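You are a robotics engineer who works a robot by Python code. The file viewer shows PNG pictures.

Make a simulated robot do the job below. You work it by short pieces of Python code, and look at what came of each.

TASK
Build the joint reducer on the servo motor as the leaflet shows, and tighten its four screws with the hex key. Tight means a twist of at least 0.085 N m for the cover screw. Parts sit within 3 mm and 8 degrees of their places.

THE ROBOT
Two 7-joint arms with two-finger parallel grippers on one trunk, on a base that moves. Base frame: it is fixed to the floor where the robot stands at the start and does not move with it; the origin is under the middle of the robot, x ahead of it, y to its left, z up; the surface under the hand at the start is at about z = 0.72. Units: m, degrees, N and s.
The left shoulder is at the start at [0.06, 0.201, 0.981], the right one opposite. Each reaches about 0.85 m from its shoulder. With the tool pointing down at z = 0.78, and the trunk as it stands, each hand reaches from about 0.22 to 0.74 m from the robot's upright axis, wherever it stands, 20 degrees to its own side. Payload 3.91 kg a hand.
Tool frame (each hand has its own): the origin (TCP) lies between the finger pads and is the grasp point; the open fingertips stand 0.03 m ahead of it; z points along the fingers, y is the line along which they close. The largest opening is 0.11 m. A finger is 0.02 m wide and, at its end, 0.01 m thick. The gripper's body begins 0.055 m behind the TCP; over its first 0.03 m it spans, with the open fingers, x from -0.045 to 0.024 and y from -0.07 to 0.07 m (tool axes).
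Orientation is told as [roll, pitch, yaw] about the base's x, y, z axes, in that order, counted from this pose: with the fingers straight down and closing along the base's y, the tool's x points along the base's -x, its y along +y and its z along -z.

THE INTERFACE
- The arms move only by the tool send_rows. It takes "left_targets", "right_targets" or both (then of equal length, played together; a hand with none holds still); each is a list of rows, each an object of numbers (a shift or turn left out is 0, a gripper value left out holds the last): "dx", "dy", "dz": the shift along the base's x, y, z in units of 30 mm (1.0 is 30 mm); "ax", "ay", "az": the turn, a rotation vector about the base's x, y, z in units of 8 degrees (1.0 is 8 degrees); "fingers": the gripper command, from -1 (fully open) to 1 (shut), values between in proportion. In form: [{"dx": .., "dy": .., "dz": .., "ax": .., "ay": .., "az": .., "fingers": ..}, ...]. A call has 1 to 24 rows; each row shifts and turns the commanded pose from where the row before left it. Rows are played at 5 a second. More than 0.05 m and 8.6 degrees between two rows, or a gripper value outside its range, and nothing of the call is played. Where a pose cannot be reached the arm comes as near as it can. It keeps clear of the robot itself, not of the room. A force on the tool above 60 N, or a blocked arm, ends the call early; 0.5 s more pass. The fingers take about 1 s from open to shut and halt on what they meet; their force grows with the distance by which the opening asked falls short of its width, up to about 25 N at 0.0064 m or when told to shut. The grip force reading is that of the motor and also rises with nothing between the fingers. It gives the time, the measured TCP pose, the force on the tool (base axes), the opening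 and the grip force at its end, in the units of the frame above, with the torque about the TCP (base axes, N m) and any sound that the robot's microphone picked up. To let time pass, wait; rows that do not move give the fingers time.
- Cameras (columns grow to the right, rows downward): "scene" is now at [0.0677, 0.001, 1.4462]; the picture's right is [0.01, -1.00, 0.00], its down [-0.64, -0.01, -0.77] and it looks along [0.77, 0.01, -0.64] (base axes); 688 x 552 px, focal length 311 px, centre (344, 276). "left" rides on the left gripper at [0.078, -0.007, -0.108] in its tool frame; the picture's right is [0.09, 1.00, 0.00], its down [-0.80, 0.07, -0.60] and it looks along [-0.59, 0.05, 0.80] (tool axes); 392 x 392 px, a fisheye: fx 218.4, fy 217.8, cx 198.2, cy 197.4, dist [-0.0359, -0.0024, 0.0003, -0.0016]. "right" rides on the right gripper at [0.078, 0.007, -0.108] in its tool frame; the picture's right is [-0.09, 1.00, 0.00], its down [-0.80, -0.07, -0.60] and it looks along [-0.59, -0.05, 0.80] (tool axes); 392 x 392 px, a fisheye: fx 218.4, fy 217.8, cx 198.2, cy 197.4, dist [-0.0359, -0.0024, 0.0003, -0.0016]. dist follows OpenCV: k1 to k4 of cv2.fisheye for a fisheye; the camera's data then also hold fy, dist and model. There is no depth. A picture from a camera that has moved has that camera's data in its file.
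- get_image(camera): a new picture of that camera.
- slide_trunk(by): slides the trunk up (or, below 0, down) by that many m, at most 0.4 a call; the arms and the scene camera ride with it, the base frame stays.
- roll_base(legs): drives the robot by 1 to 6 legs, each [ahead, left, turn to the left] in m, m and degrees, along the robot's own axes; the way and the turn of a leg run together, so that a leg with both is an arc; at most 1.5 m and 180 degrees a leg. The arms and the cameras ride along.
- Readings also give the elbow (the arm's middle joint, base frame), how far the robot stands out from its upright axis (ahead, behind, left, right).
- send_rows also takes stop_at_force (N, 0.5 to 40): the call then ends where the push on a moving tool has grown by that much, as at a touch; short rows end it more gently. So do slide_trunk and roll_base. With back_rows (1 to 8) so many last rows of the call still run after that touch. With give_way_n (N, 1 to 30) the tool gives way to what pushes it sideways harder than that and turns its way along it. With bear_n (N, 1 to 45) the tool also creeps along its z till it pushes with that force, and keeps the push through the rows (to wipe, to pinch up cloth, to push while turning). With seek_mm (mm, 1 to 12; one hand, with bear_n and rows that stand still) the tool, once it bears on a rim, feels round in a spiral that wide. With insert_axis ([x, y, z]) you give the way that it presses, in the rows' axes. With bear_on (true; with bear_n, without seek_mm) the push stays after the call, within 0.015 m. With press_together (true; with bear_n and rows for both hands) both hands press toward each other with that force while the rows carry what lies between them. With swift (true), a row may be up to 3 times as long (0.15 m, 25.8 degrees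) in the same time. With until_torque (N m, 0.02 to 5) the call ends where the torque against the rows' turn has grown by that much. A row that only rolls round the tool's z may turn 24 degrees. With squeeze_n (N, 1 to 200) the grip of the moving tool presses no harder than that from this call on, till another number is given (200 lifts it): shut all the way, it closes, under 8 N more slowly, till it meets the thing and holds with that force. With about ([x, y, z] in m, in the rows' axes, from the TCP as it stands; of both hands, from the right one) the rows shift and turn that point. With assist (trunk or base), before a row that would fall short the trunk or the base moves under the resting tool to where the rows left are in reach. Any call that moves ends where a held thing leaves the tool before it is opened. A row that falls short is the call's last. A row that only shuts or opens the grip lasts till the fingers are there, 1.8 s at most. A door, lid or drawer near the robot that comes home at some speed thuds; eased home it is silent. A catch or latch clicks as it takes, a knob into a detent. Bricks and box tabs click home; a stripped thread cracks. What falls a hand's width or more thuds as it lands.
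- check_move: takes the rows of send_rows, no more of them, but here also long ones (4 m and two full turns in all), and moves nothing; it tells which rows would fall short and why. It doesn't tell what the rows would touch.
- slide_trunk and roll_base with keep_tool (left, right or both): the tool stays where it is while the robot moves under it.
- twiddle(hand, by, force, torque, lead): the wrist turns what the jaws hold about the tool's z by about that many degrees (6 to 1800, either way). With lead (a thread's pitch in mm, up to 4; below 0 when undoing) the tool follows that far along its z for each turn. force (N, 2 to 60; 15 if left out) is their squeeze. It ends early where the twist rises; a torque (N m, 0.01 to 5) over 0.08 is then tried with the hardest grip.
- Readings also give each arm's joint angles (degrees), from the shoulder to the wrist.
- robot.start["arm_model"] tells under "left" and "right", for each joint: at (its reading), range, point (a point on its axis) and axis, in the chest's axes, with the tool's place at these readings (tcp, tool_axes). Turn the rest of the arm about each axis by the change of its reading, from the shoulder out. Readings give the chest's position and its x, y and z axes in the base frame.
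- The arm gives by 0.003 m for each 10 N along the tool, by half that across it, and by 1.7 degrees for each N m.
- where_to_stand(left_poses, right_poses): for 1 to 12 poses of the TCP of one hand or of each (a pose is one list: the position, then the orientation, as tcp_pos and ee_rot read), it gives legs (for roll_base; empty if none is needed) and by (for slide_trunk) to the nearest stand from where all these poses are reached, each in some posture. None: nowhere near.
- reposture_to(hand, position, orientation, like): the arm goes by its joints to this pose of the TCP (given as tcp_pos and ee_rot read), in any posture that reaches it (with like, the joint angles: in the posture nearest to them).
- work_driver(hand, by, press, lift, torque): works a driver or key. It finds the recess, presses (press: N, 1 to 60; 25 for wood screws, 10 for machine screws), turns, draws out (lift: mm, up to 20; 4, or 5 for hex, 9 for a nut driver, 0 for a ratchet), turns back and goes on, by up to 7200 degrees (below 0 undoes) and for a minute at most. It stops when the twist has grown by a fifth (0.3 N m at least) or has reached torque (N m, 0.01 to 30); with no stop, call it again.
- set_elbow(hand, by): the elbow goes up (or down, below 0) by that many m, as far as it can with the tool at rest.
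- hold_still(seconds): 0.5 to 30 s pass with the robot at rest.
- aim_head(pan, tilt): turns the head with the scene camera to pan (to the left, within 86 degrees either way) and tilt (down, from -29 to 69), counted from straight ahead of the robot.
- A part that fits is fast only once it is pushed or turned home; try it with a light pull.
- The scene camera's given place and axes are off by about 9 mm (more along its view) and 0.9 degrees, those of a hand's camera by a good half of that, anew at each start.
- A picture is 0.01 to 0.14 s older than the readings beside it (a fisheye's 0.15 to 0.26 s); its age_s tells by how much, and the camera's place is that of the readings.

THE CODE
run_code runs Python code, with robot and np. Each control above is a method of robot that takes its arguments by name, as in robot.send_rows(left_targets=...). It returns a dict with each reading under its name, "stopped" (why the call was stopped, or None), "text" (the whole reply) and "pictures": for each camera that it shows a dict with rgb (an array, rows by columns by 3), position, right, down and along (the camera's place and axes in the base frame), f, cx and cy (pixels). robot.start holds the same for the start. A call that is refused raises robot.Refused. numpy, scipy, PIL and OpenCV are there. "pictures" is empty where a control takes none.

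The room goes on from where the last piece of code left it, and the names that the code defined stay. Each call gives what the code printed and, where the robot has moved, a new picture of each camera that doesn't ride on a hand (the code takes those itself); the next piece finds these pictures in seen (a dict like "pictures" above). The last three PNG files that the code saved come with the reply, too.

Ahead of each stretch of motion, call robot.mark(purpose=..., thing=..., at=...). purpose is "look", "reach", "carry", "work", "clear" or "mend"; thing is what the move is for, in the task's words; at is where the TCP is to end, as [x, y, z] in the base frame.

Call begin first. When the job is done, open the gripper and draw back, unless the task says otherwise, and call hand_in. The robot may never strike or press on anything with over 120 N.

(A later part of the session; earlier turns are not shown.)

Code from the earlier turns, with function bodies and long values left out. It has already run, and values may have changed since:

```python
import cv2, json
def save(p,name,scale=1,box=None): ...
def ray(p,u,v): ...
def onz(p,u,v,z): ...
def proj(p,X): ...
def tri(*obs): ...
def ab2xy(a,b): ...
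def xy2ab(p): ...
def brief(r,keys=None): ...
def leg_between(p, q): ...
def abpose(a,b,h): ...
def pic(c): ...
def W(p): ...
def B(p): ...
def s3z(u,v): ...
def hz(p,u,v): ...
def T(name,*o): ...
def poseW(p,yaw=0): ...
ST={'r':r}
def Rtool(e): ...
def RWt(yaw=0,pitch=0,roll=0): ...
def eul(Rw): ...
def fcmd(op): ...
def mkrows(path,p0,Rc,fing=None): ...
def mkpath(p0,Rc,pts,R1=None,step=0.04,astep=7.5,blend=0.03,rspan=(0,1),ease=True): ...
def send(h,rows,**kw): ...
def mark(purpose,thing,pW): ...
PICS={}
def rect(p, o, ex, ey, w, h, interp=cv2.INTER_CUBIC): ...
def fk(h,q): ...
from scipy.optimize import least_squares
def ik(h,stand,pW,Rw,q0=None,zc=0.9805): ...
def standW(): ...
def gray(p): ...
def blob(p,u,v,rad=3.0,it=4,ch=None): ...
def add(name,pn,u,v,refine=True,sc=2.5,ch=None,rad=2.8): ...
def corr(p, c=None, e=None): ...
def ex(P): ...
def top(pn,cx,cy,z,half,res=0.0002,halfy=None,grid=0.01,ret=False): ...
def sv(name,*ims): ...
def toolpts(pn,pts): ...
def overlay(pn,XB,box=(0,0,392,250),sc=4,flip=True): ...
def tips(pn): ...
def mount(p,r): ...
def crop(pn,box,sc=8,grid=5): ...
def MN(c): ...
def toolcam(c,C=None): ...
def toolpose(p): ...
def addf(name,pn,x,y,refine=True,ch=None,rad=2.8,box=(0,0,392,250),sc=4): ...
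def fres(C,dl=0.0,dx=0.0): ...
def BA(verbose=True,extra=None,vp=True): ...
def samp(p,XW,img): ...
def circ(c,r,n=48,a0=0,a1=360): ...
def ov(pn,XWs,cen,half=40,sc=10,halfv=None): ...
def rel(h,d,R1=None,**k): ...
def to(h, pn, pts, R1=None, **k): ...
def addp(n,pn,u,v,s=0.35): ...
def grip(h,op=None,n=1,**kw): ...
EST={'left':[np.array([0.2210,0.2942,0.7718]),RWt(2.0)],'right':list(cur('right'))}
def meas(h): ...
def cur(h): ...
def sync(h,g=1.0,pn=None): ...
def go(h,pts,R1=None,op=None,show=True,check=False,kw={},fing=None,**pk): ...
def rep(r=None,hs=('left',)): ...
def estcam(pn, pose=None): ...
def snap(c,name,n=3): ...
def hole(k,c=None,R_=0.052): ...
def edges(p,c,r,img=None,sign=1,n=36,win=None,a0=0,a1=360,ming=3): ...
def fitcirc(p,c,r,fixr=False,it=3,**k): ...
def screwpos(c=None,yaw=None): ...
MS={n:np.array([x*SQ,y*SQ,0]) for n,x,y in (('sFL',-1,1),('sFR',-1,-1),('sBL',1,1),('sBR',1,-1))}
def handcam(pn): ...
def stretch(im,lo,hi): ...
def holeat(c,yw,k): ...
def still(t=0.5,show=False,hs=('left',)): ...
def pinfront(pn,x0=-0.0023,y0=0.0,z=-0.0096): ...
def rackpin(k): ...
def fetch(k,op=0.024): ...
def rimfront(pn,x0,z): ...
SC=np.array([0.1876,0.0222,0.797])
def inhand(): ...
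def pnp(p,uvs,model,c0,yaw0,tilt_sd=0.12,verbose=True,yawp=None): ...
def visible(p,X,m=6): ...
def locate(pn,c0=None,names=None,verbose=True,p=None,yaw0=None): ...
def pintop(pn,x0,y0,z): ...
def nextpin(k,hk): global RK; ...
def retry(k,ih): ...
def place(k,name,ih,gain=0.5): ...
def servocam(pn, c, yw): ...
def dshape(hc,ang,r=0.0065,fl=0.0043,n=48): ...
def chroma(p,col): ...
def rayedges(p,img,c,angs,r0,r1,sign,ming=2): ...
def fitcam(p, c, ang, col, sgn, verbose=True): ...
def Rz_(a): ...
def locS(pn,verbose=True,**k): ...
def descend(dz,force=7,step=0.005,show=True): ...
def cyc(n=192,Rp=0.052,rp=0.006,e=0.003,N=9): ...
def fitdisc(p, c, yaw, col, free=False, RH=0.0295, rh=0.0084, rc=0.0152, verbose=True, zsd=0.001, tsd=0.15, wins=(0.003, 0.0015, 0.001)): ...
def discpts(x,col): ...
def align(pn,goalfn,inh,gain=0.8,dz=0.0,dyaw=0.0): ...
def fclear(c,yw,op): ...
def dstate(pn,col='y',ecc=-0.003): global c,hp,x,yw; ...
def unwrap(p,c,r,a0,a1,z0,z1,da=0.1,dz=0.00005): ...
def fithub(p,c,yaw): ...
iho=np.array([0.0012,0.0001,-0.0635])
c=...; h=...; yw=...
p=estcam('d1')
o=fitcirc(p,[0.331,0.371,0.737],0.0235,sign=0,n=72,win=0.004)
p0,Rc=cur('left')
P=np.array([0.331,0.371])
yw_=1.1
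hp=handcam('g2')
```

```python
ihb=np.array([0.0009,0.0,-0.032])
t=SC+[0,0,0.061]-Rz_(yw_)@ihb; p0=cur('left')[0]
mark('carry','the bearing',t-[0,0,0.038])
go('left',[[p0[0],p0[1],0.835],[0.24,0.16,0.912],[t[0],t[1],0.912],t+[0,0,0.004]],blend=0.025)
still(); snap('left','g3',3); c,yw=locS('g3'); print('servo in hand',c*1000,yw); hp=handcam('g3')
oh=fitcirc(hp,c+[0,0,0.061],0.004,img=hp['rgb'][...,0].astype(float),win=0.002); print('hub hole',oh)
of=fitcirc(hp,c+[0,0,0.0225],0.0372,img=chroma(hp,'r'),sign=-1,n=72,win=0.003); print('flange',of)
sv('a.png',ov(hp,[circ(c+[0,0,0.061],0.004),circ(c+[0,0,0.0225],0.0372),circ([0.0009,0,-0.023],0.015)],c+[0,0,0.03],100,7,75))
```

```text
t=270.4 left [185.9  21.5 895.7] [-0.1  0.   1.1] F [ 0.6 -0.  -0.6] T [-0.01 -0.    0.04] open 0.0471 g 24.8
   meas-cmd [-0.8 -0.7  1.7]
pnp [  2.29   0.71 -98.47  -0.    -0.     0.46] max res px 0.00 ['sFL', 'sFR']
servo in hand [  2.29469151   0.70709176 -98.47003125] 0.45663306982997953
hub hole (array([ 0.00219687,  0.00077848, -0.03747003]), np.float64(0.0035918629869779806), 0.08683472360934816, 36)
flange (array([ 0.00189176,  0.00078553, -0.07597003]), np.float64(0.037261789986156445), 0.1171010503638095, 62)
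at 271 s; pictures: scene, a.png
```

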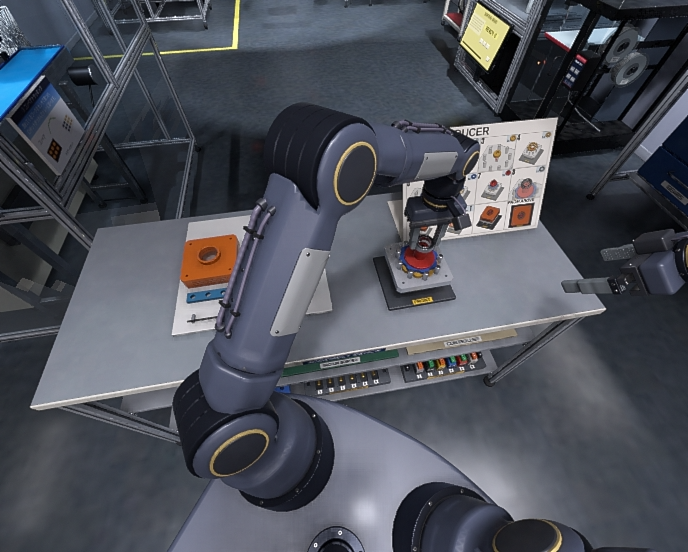

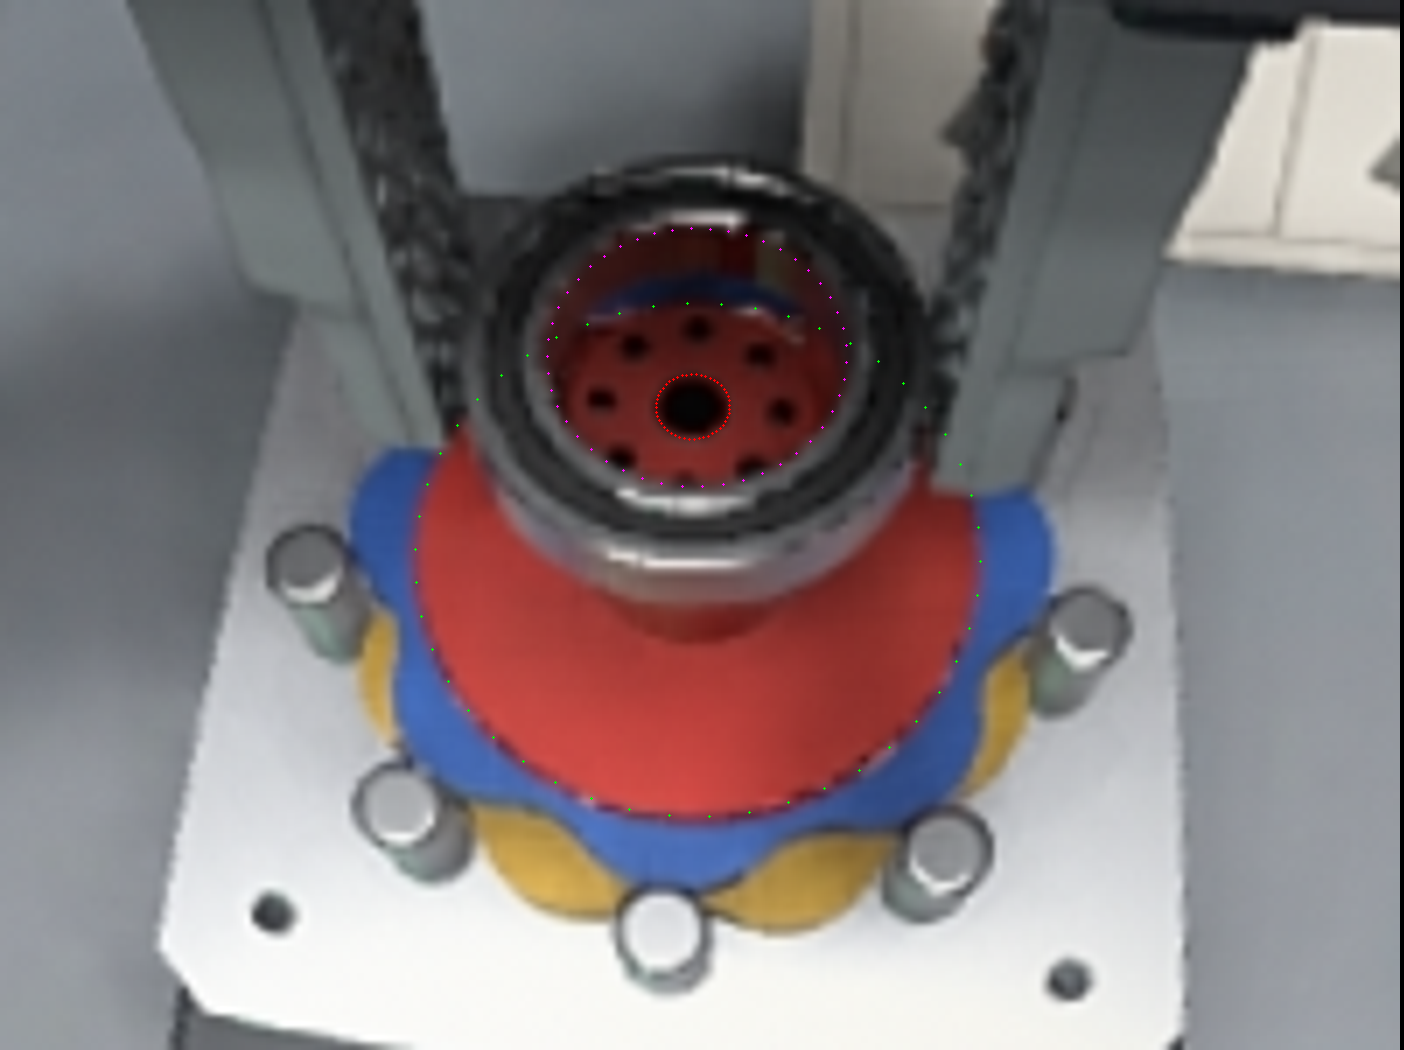

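```python
align('g3',oh[0],ihb,0.6,-0.003)
descend(0.048,force=6,step=0.004)
snap('left','g4',2); c,yw=locS('g4'); h=(ihb[2]-c[2])*1000; print('bearing bottom over plate %.1f'%h,(c-ihb)[:2]*1000,yw)
if h>57:
    r=robot.send_rows(left_targets=[{}]*4,bear_n=6,seek_mm=1.5); ST['r']=r; rep(r); sync('left')
    snap('left','g4',2); c,yw=locS('g4'); h=(ihb[2]-c[2])*1000; print('bearing bottom over plate %.1f'%h,(c-ihb)[:2]*1000,yw)
hp=handcam('g4'); snap('right','rr',3)
sv('o.png',ov(hp,[],c,110,5,85),ov('rr',[],SC+[0,0,0.03],40,10))
```

```text
STOPPED: stopped in row 12 (left hand): the force on the tool changed by as much as was asked; the commanded pose now lies on the row's line, as far along as the tool got
t=274.9 left [186.4  20.9 854.5] [0.  0.  1.1] F [ 0.3 -0.2  0. ] T [-0.01 -0.02  0.01] open 0.0471 g 25.3
  >> stopped in row 12 (left hand): the force on the tool changed by as much as was asked; the commanded pose now lies on the row's line, as far along as the tool got
pnp [  0.81   0.1  -57.48  -0.     0.     0.47] max res px 0.01 ['sFL', 'sFR']
bearing bottom over plate 25.5 [-0.09198861  0.09563624] 0.4749540809183944
at 275 s; pictures: scene, o.png
```

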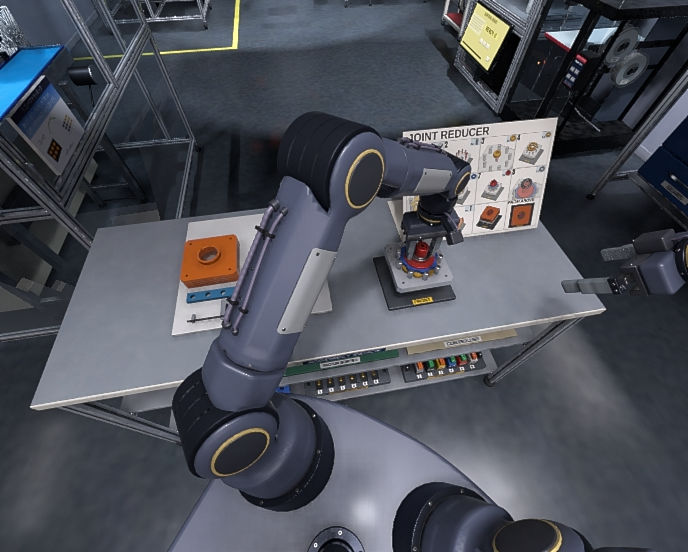

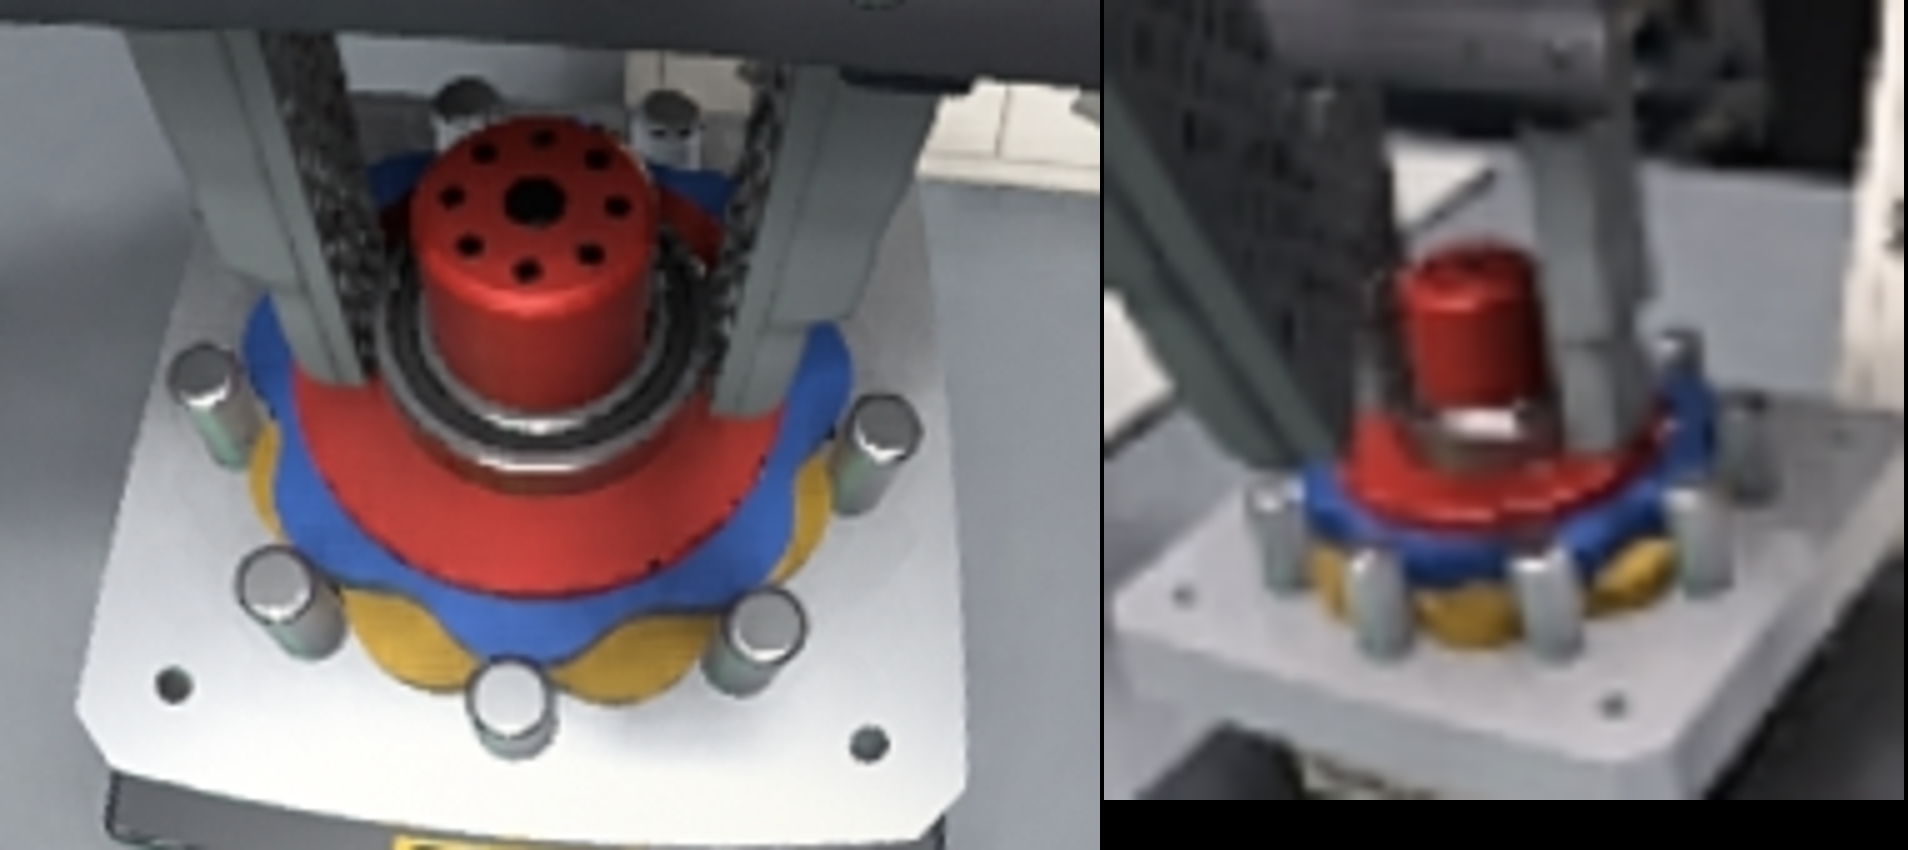

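```python
hp4=handcam('o4'); c4,_=locS('o4',verbose=False); ax=np.array([0.0012,0.0001])
Z=np.arange(0.016,0.034,0.0005)
def prof(p,r,z0):
    out=[]
    for z in Z:
        X=circ([*ax,z0+z],r,9,160,205); out.append(samp(p,X,p['rgb'].astype(float)).mean(0))
    return np.array(out)
a=prof(hp4,0.0149,c4[2])
for z,v in zip(Z,a): print(round(z*1000,1),v.round(0),end='; ')
sv('a.png',ov(hp4,[circ([*ax,c4[2]+z],0.015,60,120,240) for z in (0.021,0.025)]+[circ([*ax,c4[2]+z],0.0375,60,120,240) for z in (0.018,0.025)],[-0.025,0,c4[2]+0.022],50,14,35))
```

```text
16.0 [162.  53.  48.]; 16.5 [161.  53.  48.]; 17.0 [161.  53.  48.]; 17.5 [160.  52.  48.]; 18.0 [160.  52.  48.]; 18.5 [159.  52.  48.]; 19.0 [159.  52.  48.]; 19.5 [158.  52.  48.]; 20.0 [158.  53.  48.]; 20.5 [158.  53.  48.]; 21.0 [157.  53.  48.]; 21.5 [157.  53.  48.]; 22.0 [155.  53.  48.]; 22.5 [153.  53.  48.]; 23.0 [151.  52.  46.]; 23.5 [147.  50.  44.]; 24.0 [143.  48.  42.]; 24.5 [139.  45.  39.]; 25.0 [134.  43.  37.]; 25.5 [131.  41.  35.]; 26.0 [127.  39.  33.]; 26.5 [124.  38.  31.]; 27.0 [122.  37.  30.]; 27.5 [120.  37.  30.]; 28.0 [119.  36.  30.]; 28.5 [119.  37.  30.]; 29.0 [118.  37.  30.]; 29.5 [118.  37.  30.]; 30.0 [118.  37.  30.]; 30.5 [119.  37.  30.]; 31.0 [119.  37.  31.]; 31.5 [119.  38.  31.]; 32.0 [120.  38.  31.]; 32.5 [120.  38.  31.]; 33.0 [120.  38.  31.]; 33.5 [120.  38.  31.];
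at 275 s; pictures: a.png
```

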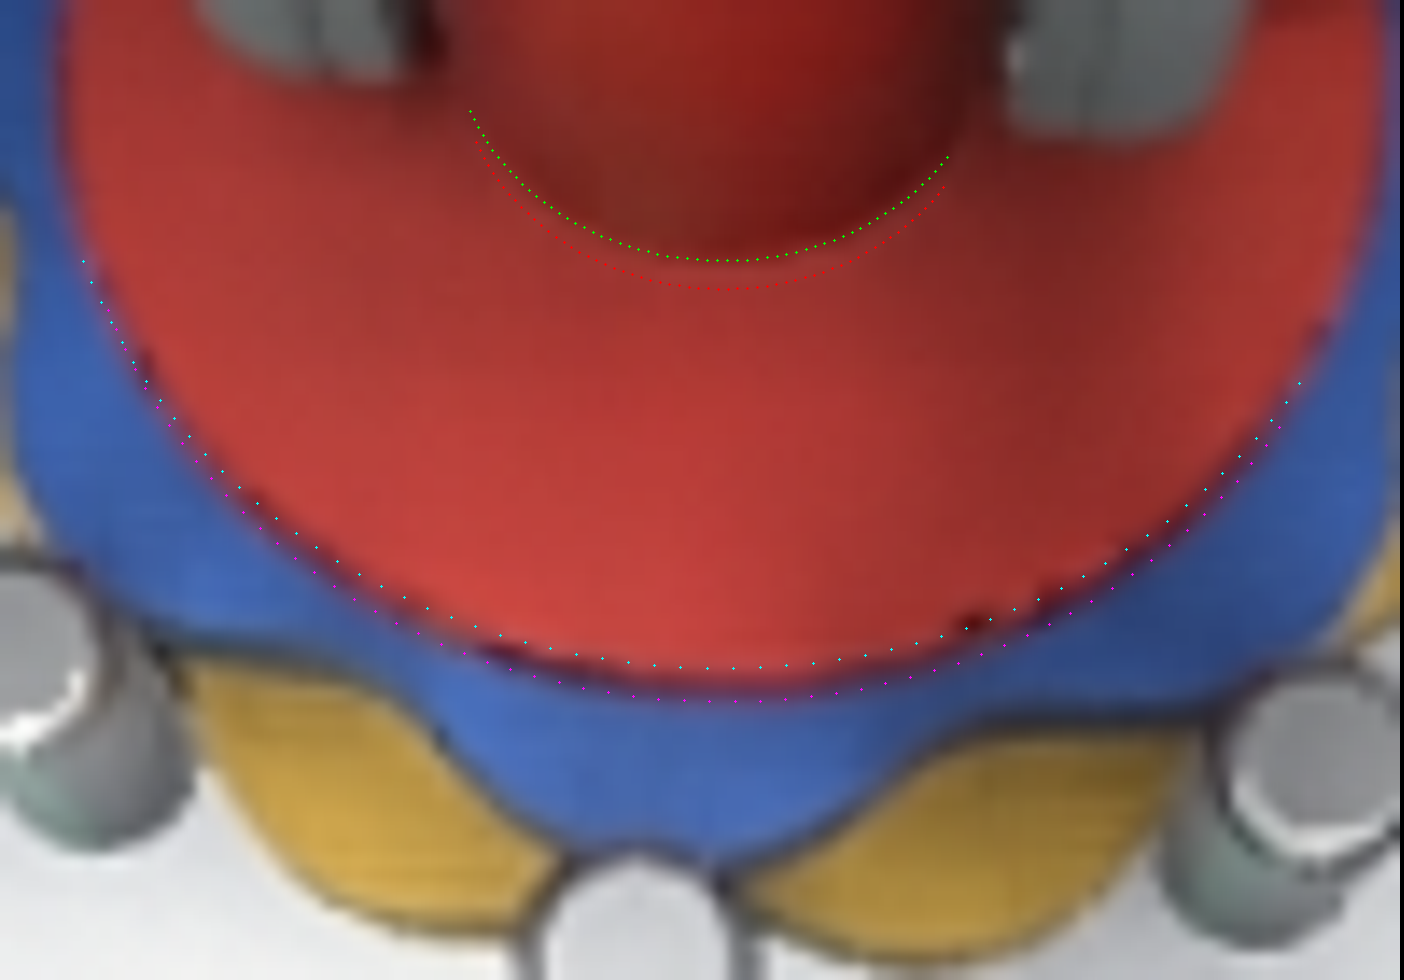

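```python
p0,Rc=cur('left'); mark('clear','the bearing',p0+[0,0,0.05])
r=send('left',[dict(fingers=fcmd(0.058))])
P=np.array([0.3195,0.5525]); yw_=1.1
mark('reach','the cover',[*P,0.80])
go('left',[[p0[0],p0[1],0.91],[0.24,0.25,0.90],[*P,0.865],[*P,0.822]],RWt(yw_),fing=lambda q:fcmd(0.058 if q[2]<0.9 and q[1]<0.1 else 0.074),blend=0.02)
still(); snap('left','c1',3); sync('left',0.3); sync('left',0.3,'c1'); PICS['c1']['est']=cur('left')
print(cur('left')[0]*1000)
sv('a.png',overlay('c1',None))
sv('b.png',top(estcam('c1'),*P,0.765,0.075,0.00015))
```

```text
t=280.2 left [319.4 552.8 821.8] [-0.2  0.   1. ] F [-1.   0.  -0.3] T [-0.02 -0.01  0.  ] open 0.0742 g 0.0
   meas-cmd [-0.1  0.3 -0.2]
[319.13898766 552.43501087 821.75628338]
at 281 s; pictures: scene, a.png, b.png
```

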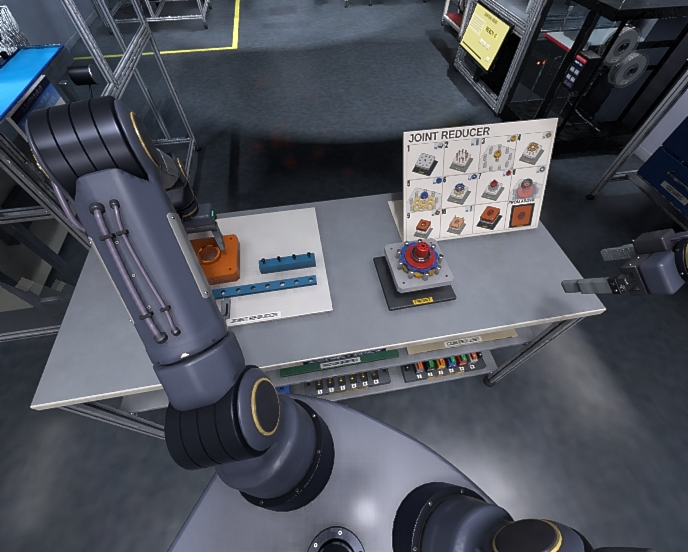

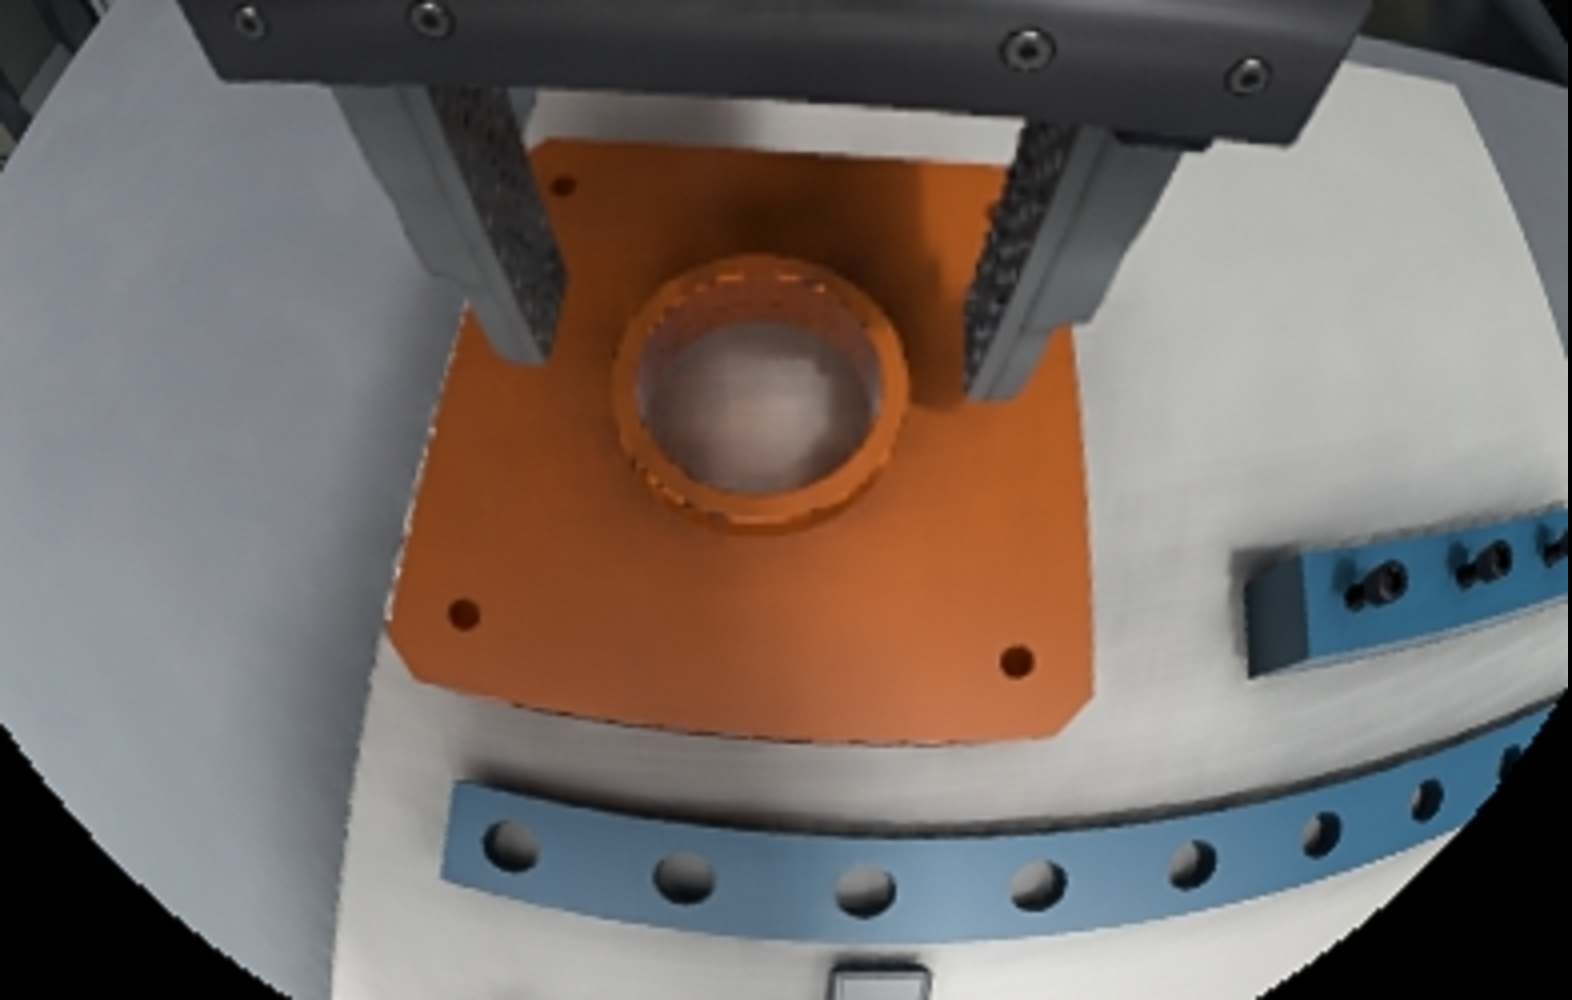

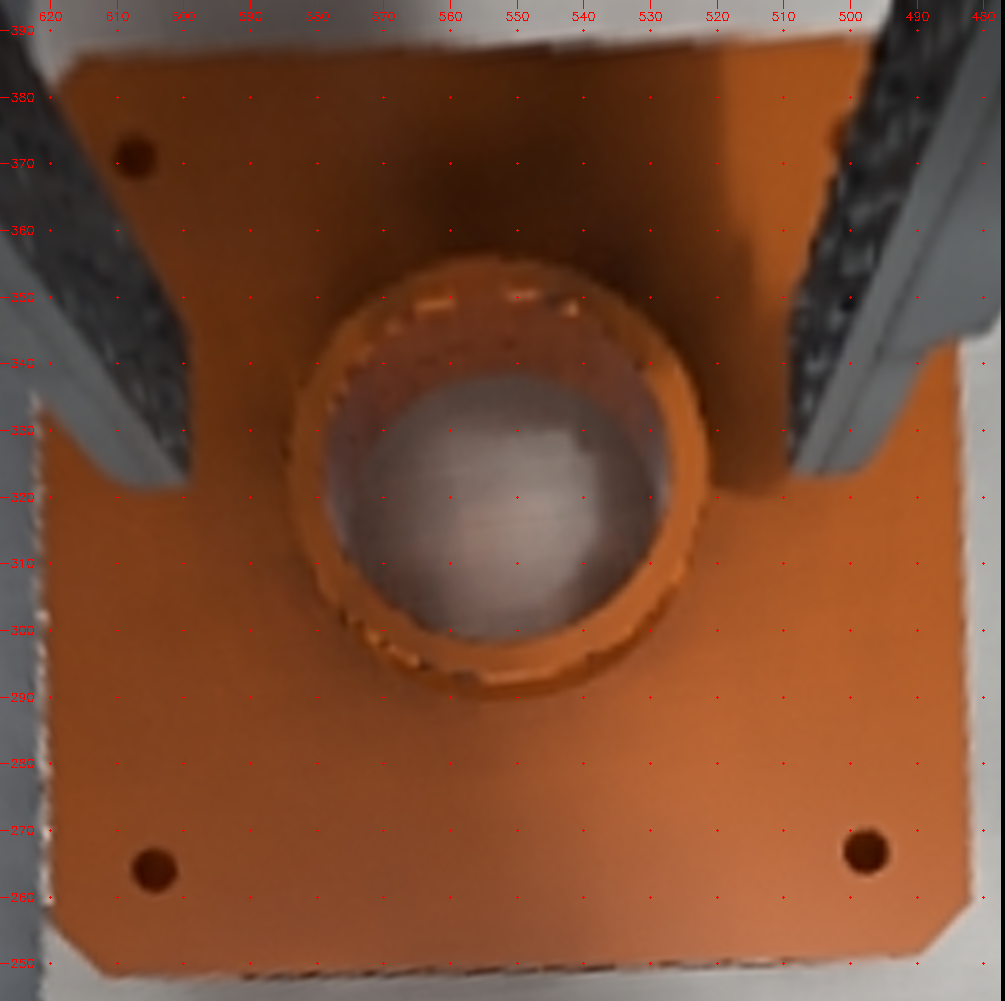

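```python
def locC(pn,c0,yaw0,verbose=True,tilt=0.15,names=('sFL','sFR','sBL','sBR'),p=None):
    p=handcam(pn) if p is None else p; c=np.array(c0,float); yaw=yaw0; img=p['rgb'][...,0].astype(float)
    for it in range(2):
        uvs={}
        for n in names:
            X=c+Rz_(yaw)@MS[n]
            if not visible(p,X): continue
            if it==0:
                im=top(p,X[0],X[1],X[2],0.009,0.0003,ret=True).astype(float)[...,0]
                sc_=cv2.GaussianBlur(im,(0,0),5)-cv2.GaussianBlur(im,(0,0),13); sc_=sc_[10:-10,10:-10]
                i,j=np.unravel_index(sc_.argmin(),sc_.shape); X=X+[0.006-i*0.0003,0.006-j*0.0003,0]
            o=fitcirc(p,X,0.0033,win=0.0015,img=img)
            if o and o[2]<0.11 and o[3]>=32 and abs(o[1]-0.0033)<0.0003: uvs[n]=proj(p,B(o[0]))[0]
        x=pnp(p,uvs,MS,c,yaw,tilt_sd=tilt,verbose=verbose and it==1); c=x[:3]/1000; yaw=x[5]
    return c,yaw
cc,yc=locC('c1',[0,0,-0.0588],0.5)
align('c1',cc,np.zeros(3),0.8,cc[2]+0.0324,yc)
still(); rep(); snap('left','c2',2); cc,yc=locC('c2',[0,0,-0.0324],0)
grip('left'); still(); snap('left','c3',3); cc,yc=locC('c3',[0,0,-0.0324],0)
hp=handcam('c3'); sv('a.png',ov(hp,[circ(cc+[0,0,0.01],0.0295),circ(cc,0.0295)],cc,120,6,85))
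```

```text
pnp [ 5.000e-01  1.400e-01 -5.862e+01  2.000e-02 -6.000e-02  4.200e-01] max res px 0.04 ['sFL', 'sFR', 'sBL']
t=282.0 left [318.1 552.6 795.4] [-0.3 -0.1  1.5] F [ 1.3  0.6 -0.2] T [ 0.   -0.01 -0.01] open 0.0742 g 0.0
pnp [ 8.200e-01 -3.000e-02 -3.208e+01  0.000e+00  0.000e+00 -6.000e-02] max res px 0.00 ['sFL', 'sFR']
t=283.2 left [317.9 552.5 795.7] [-0.3  0.   1.5] F [ 0.8 -0.4 -0.2] T [-0.03 -0.05 -0.01] open 0.06 g 25.1
pnp [  1.13   0.18 -32.38   0.     0.    -0.05] max res px 0.00 ['sFL', 'sFR']
at 284 s; pictures: scene, a.png
```

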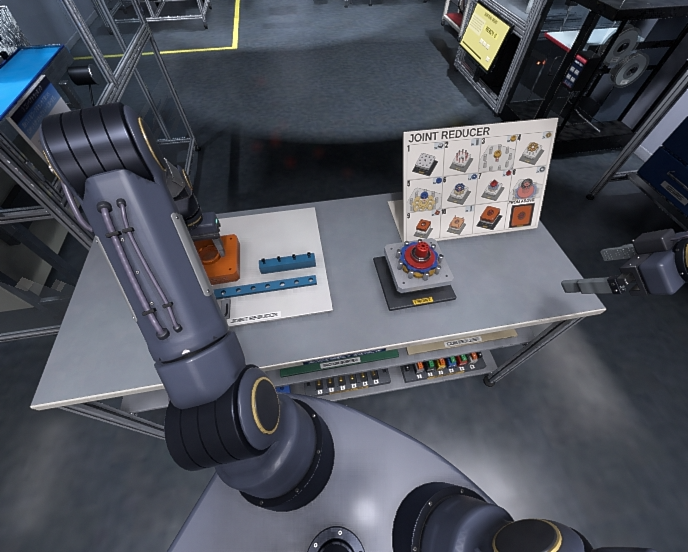

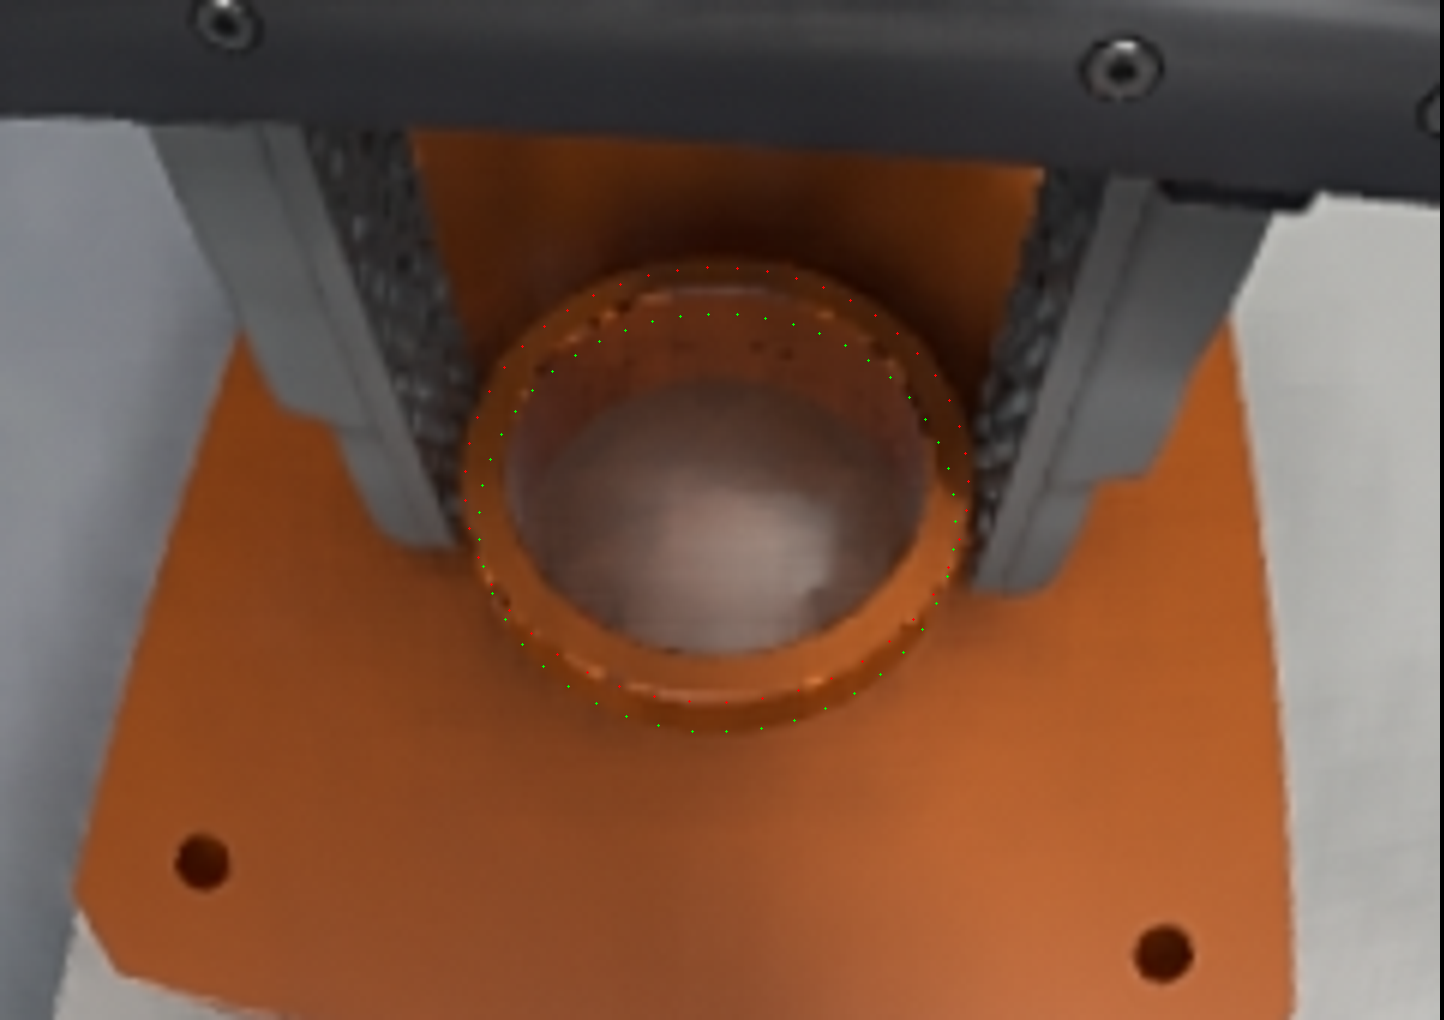

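```python
EST['left'][1]=RWt(1.5,-0.05,-0.28)
ihv=np.array([0.001,0.0001,-0.0674]); yw_=1.6
t=SC+[0,0,0.029]-Rz_(yw_)@ihv; p0=cur('left')[0]
mark('carry','the cover',t-[0,0,0.029])
go('left',[[p0[0],p0[1],0.865],[0.235,0.24,0.94],[t[0],t[1],0.94],[t[0],t[1],0.902]],RWt(yw_),blend=0.03,step=0.035)
still(); snap('left','c4',4); cc,yc=locC('c4',[0.001,0,-0.0324],0); hp=handcam('c4')
sv('a.png',overlay('c4',None)); snap('right','rr',3); sv('b.png',ov('rr',[],SC+[0,0,0.03],50,10))
```

```text
t=288.9 left [188.3  19.7 901.5] [-0.1  0.1  1.6] F [ 0.7 -0.3 -9.2] T [-0.01  0.03 -0.01] open 0.06 g 24.7
   meas-cmd [ 1.7 -2.3 -0.5]
pnp [  1.16   0.19 -32.45  -0.    -0.    -0.04] max res px 0.00 ['sFL', 'sFR']
at 289 s; pictures: scene, a.png, b.png
```

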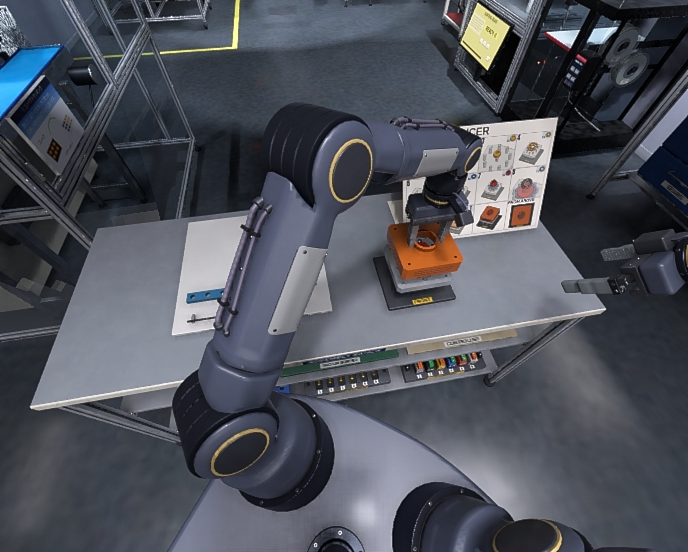

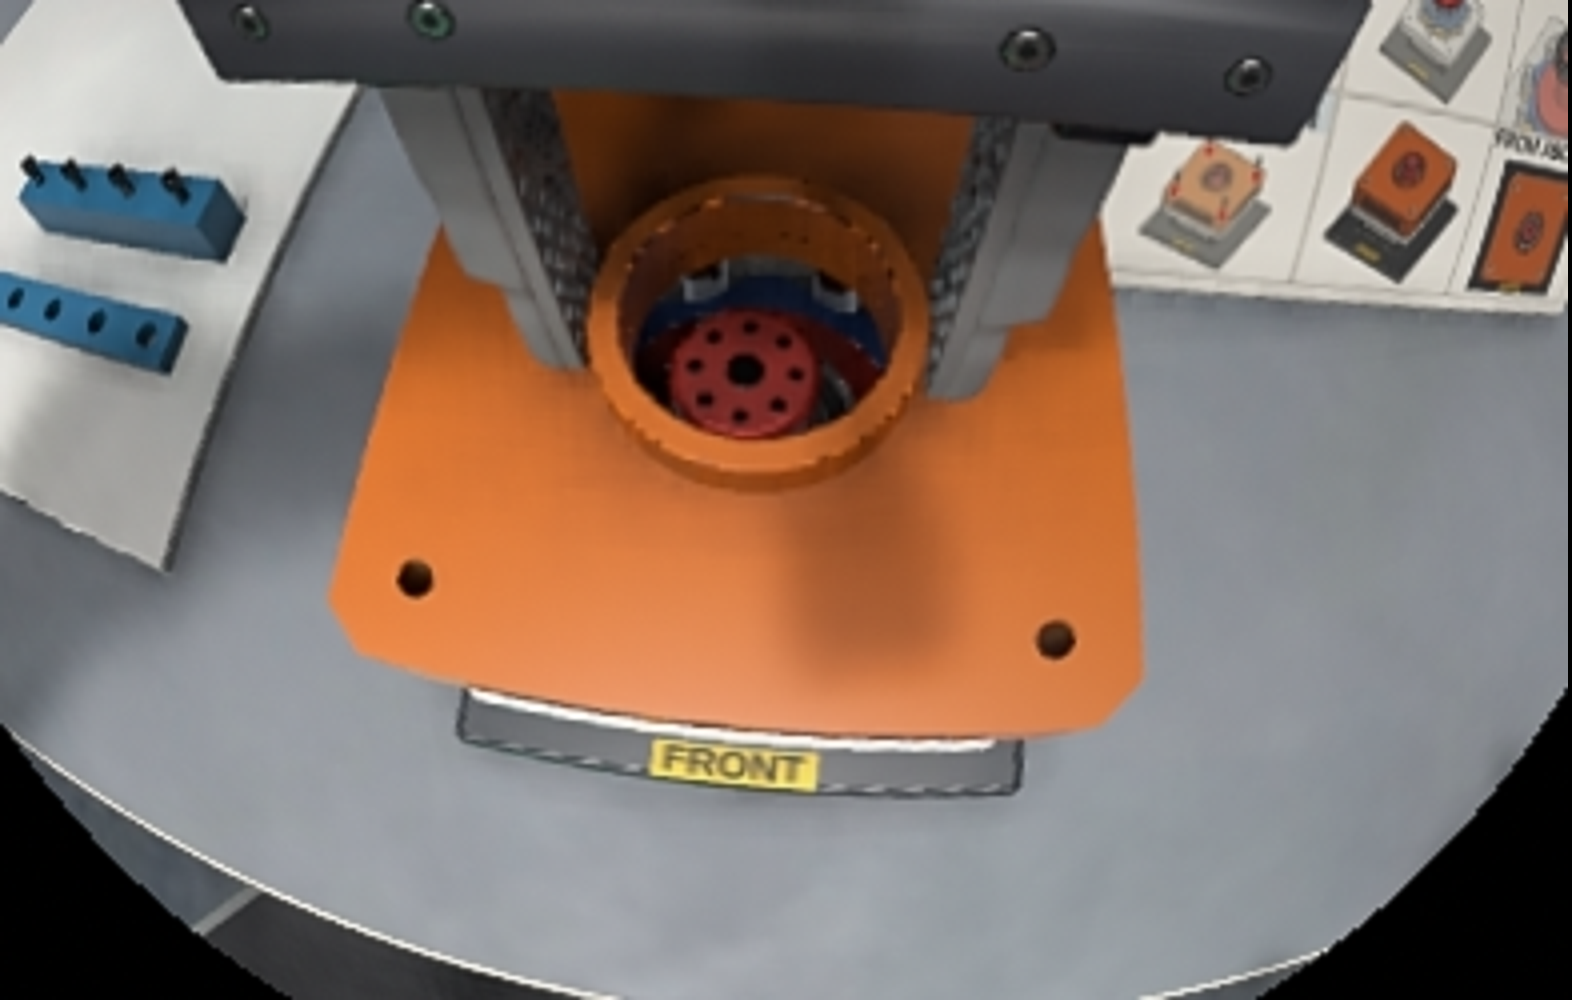

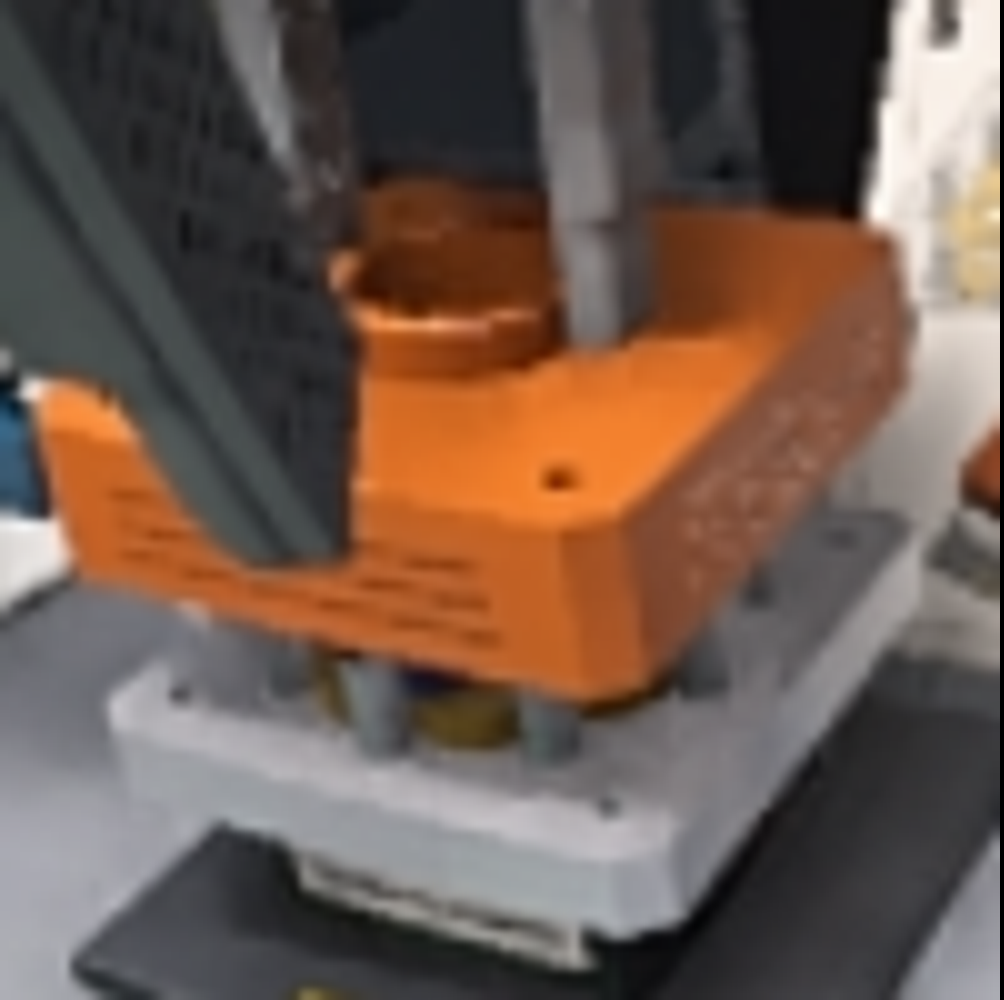

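```python
def frontedge(p,c,yaw,x0,z,ys,sign=1,win=0.005):
    # edge across the front, in the frame (c,yaw): returns offset at y=0 and angle
    g=gray(p); xs=np.linspace(x0-win,x0+win,81); out=[]
    for y in ys:
        X=c+np.stack([xs,0*xs+y,0*xs+z],-1)@Rz_(yaw).T; I=samp(p,X,g); G=sign*np.gradient(I); k=G.argmax()
        if 0<k<80:
            y0,y1,y2=G[k-1:k+2]; out.append((y,xs[k]+0.5*(y0-y2)/(y0-2*y1+y2-1e-9)*(xs[1]-xs[0])))
    out=np.array(out)*1000
    s=least_squares(lambda q:out[:,1]-q[0]-q[1]*out[:,0],[x0*1000,0],loss='cauchy',f_scale=0.2)
    return round(s.x[0],2),round(-np.degrees(s.x[1]),2),round(float(np.median(np.abs(s.fun))),2)
ys=np.linspace(-0.055,0.055,56); yb=np.r_[np.linspace(-0.07,-0.035,25),np.linspace(0.035,0.07,25)]
for pn in ('g3','g4','o4','o3'):
    c_,y_=locS(pn,verbose=False); print(pn,'plate edge',frontedge(handcam(pn),c_,y_,-0.069,0,ys),'base edge',frontedge(handcam(pn),c_,y_,-0.085,-0.066,yb,-1,0.008))
def covstate(pn,zp):
    hp=handcam(pn); h,an=fithub(hp,[0.001,0.001,zp+0.061],0); c_=h-[0,0,0.061]
    print('  plate edge',frontedge(hp,c_,0,-0.069,0,ys,1,0.003),'base edge',frontedge(hp,c_,0,-0.085,-0.066,yb,-1,0.008)); return c_
c=covstate('c4',-0.1045)
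```

```text
g3 plate edge (np.float64(-70.29), np.float64(0.11), 0.08) base edge (np.float64(-84.93), np.float64(-0.09), 0.06)
g4 plate edge (np.float64(-70.3), np.float64(0.03), 0.09) base edge (np.float64(-84.69), np.float64(-0.06), 0.08)
o4 plate edge (np.float64(-70.31), np.float64(0.02), 0.08) base edge (np.float64(-84.74), np.float64(-0.06), 0.08)
o3 plate edge (np.float64(-70.28), np.float64(0.16), 0.07) base edge (np.float64(-84.91), np.float64(0.02), 0.08)
hub [  0.39   2.66 -43.5 ] [  0.32   2.69 -43.5 ] R 9.86 yaw -0.05 sd 0.35
  plate edge (np.float64(-70.17), np.float64(-0.13), 0.11) base edge (np.float64(-84.72), np.float64(-0.13), 0.19)
at 289 s; pictures: none, as the robot has not moved
```

```python
align('c4',c+[0.00013,0,0],cc,0.85,-0.009,-0.1)
still(); rep(); snap('left','c5',3); zp=0.797-0.5*(meas('left')[0][2]+toolpose('c5')[0][2]); c=covstate('c5',zp); e=(c-cc)[:2]; print('err',e*1000)
if np.linalg.norm(e)>0.0007: align('c5',c,cc,0.6,-0.001)
descend(0.036,force=8,step=0.003)
snap('left','c6',3); zp=0.797-0.5*(meas('left')[0][2]+toolpose('c6')[0][2]); print('bottom over plate',(-0.0674-zp)*1000); c=covstate('c6',zp); cc,yc=locC('c6',[0.001,0,-0.0324],0)
snap('right','rr',3); sv('a.png',ov(handcam('c6'),[],c,110,5,85),ov('rr',[],SC+[0,0,0.03],50,8))
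```

```text
t=290.5 left [186.   23.  892.9] [0.  0.  1.6] F [-0.2 -0.6 -7.6] T [-0.01  0.01  0.04] open 0.06 g 25.2
hub [  1.14  -0.38 -34.22] [  1.04  -0.39 -34.22] R 9.77 yaw 0.00 sd 0.38
  plate edge (np.float64(-70.15), np.float64(-0.09), 0.08) base edge (np.float64(-84.46), np.float64(-0.15), 0.06)
err [-0.12110401 -0.58070649]
STOPPED: stopped in row 10 (left hand): the force on the tool changed by as much as was asked; the commanded pose now lies on the row's line, as far along as the tool got
t=292.9 left [186.4  24.5 873.5] [-0.1 -0.1  1.6] F [-0.2  0.6 -6.5] T [-0.02  0.    0.  ] open 0.06 g 25.3
  >> stopped in row 10 (left hand): the force on the tool changed by as much as was asked; the commanded pose now lies on the row's line, as far along as the tool got
bottom over plate 8.072258573041294
hub [  0.51  -1.24 -14.47] [  0.45  -1.23 -14.47] R 9.81 yaw -0.13 sd 0.50
  plate edge (np.float64(-70.12), np.float64(-0.02), 0.09) base edge (np.float64(-84.4), np.float64(-0.14), 0.07)
pnp [  1.15   0.18 -32.43  -0.    -0.    -0.04] max res px 0.00 ['sFL', 'sFR']
at 293 s; pictures: scene, a.png
```

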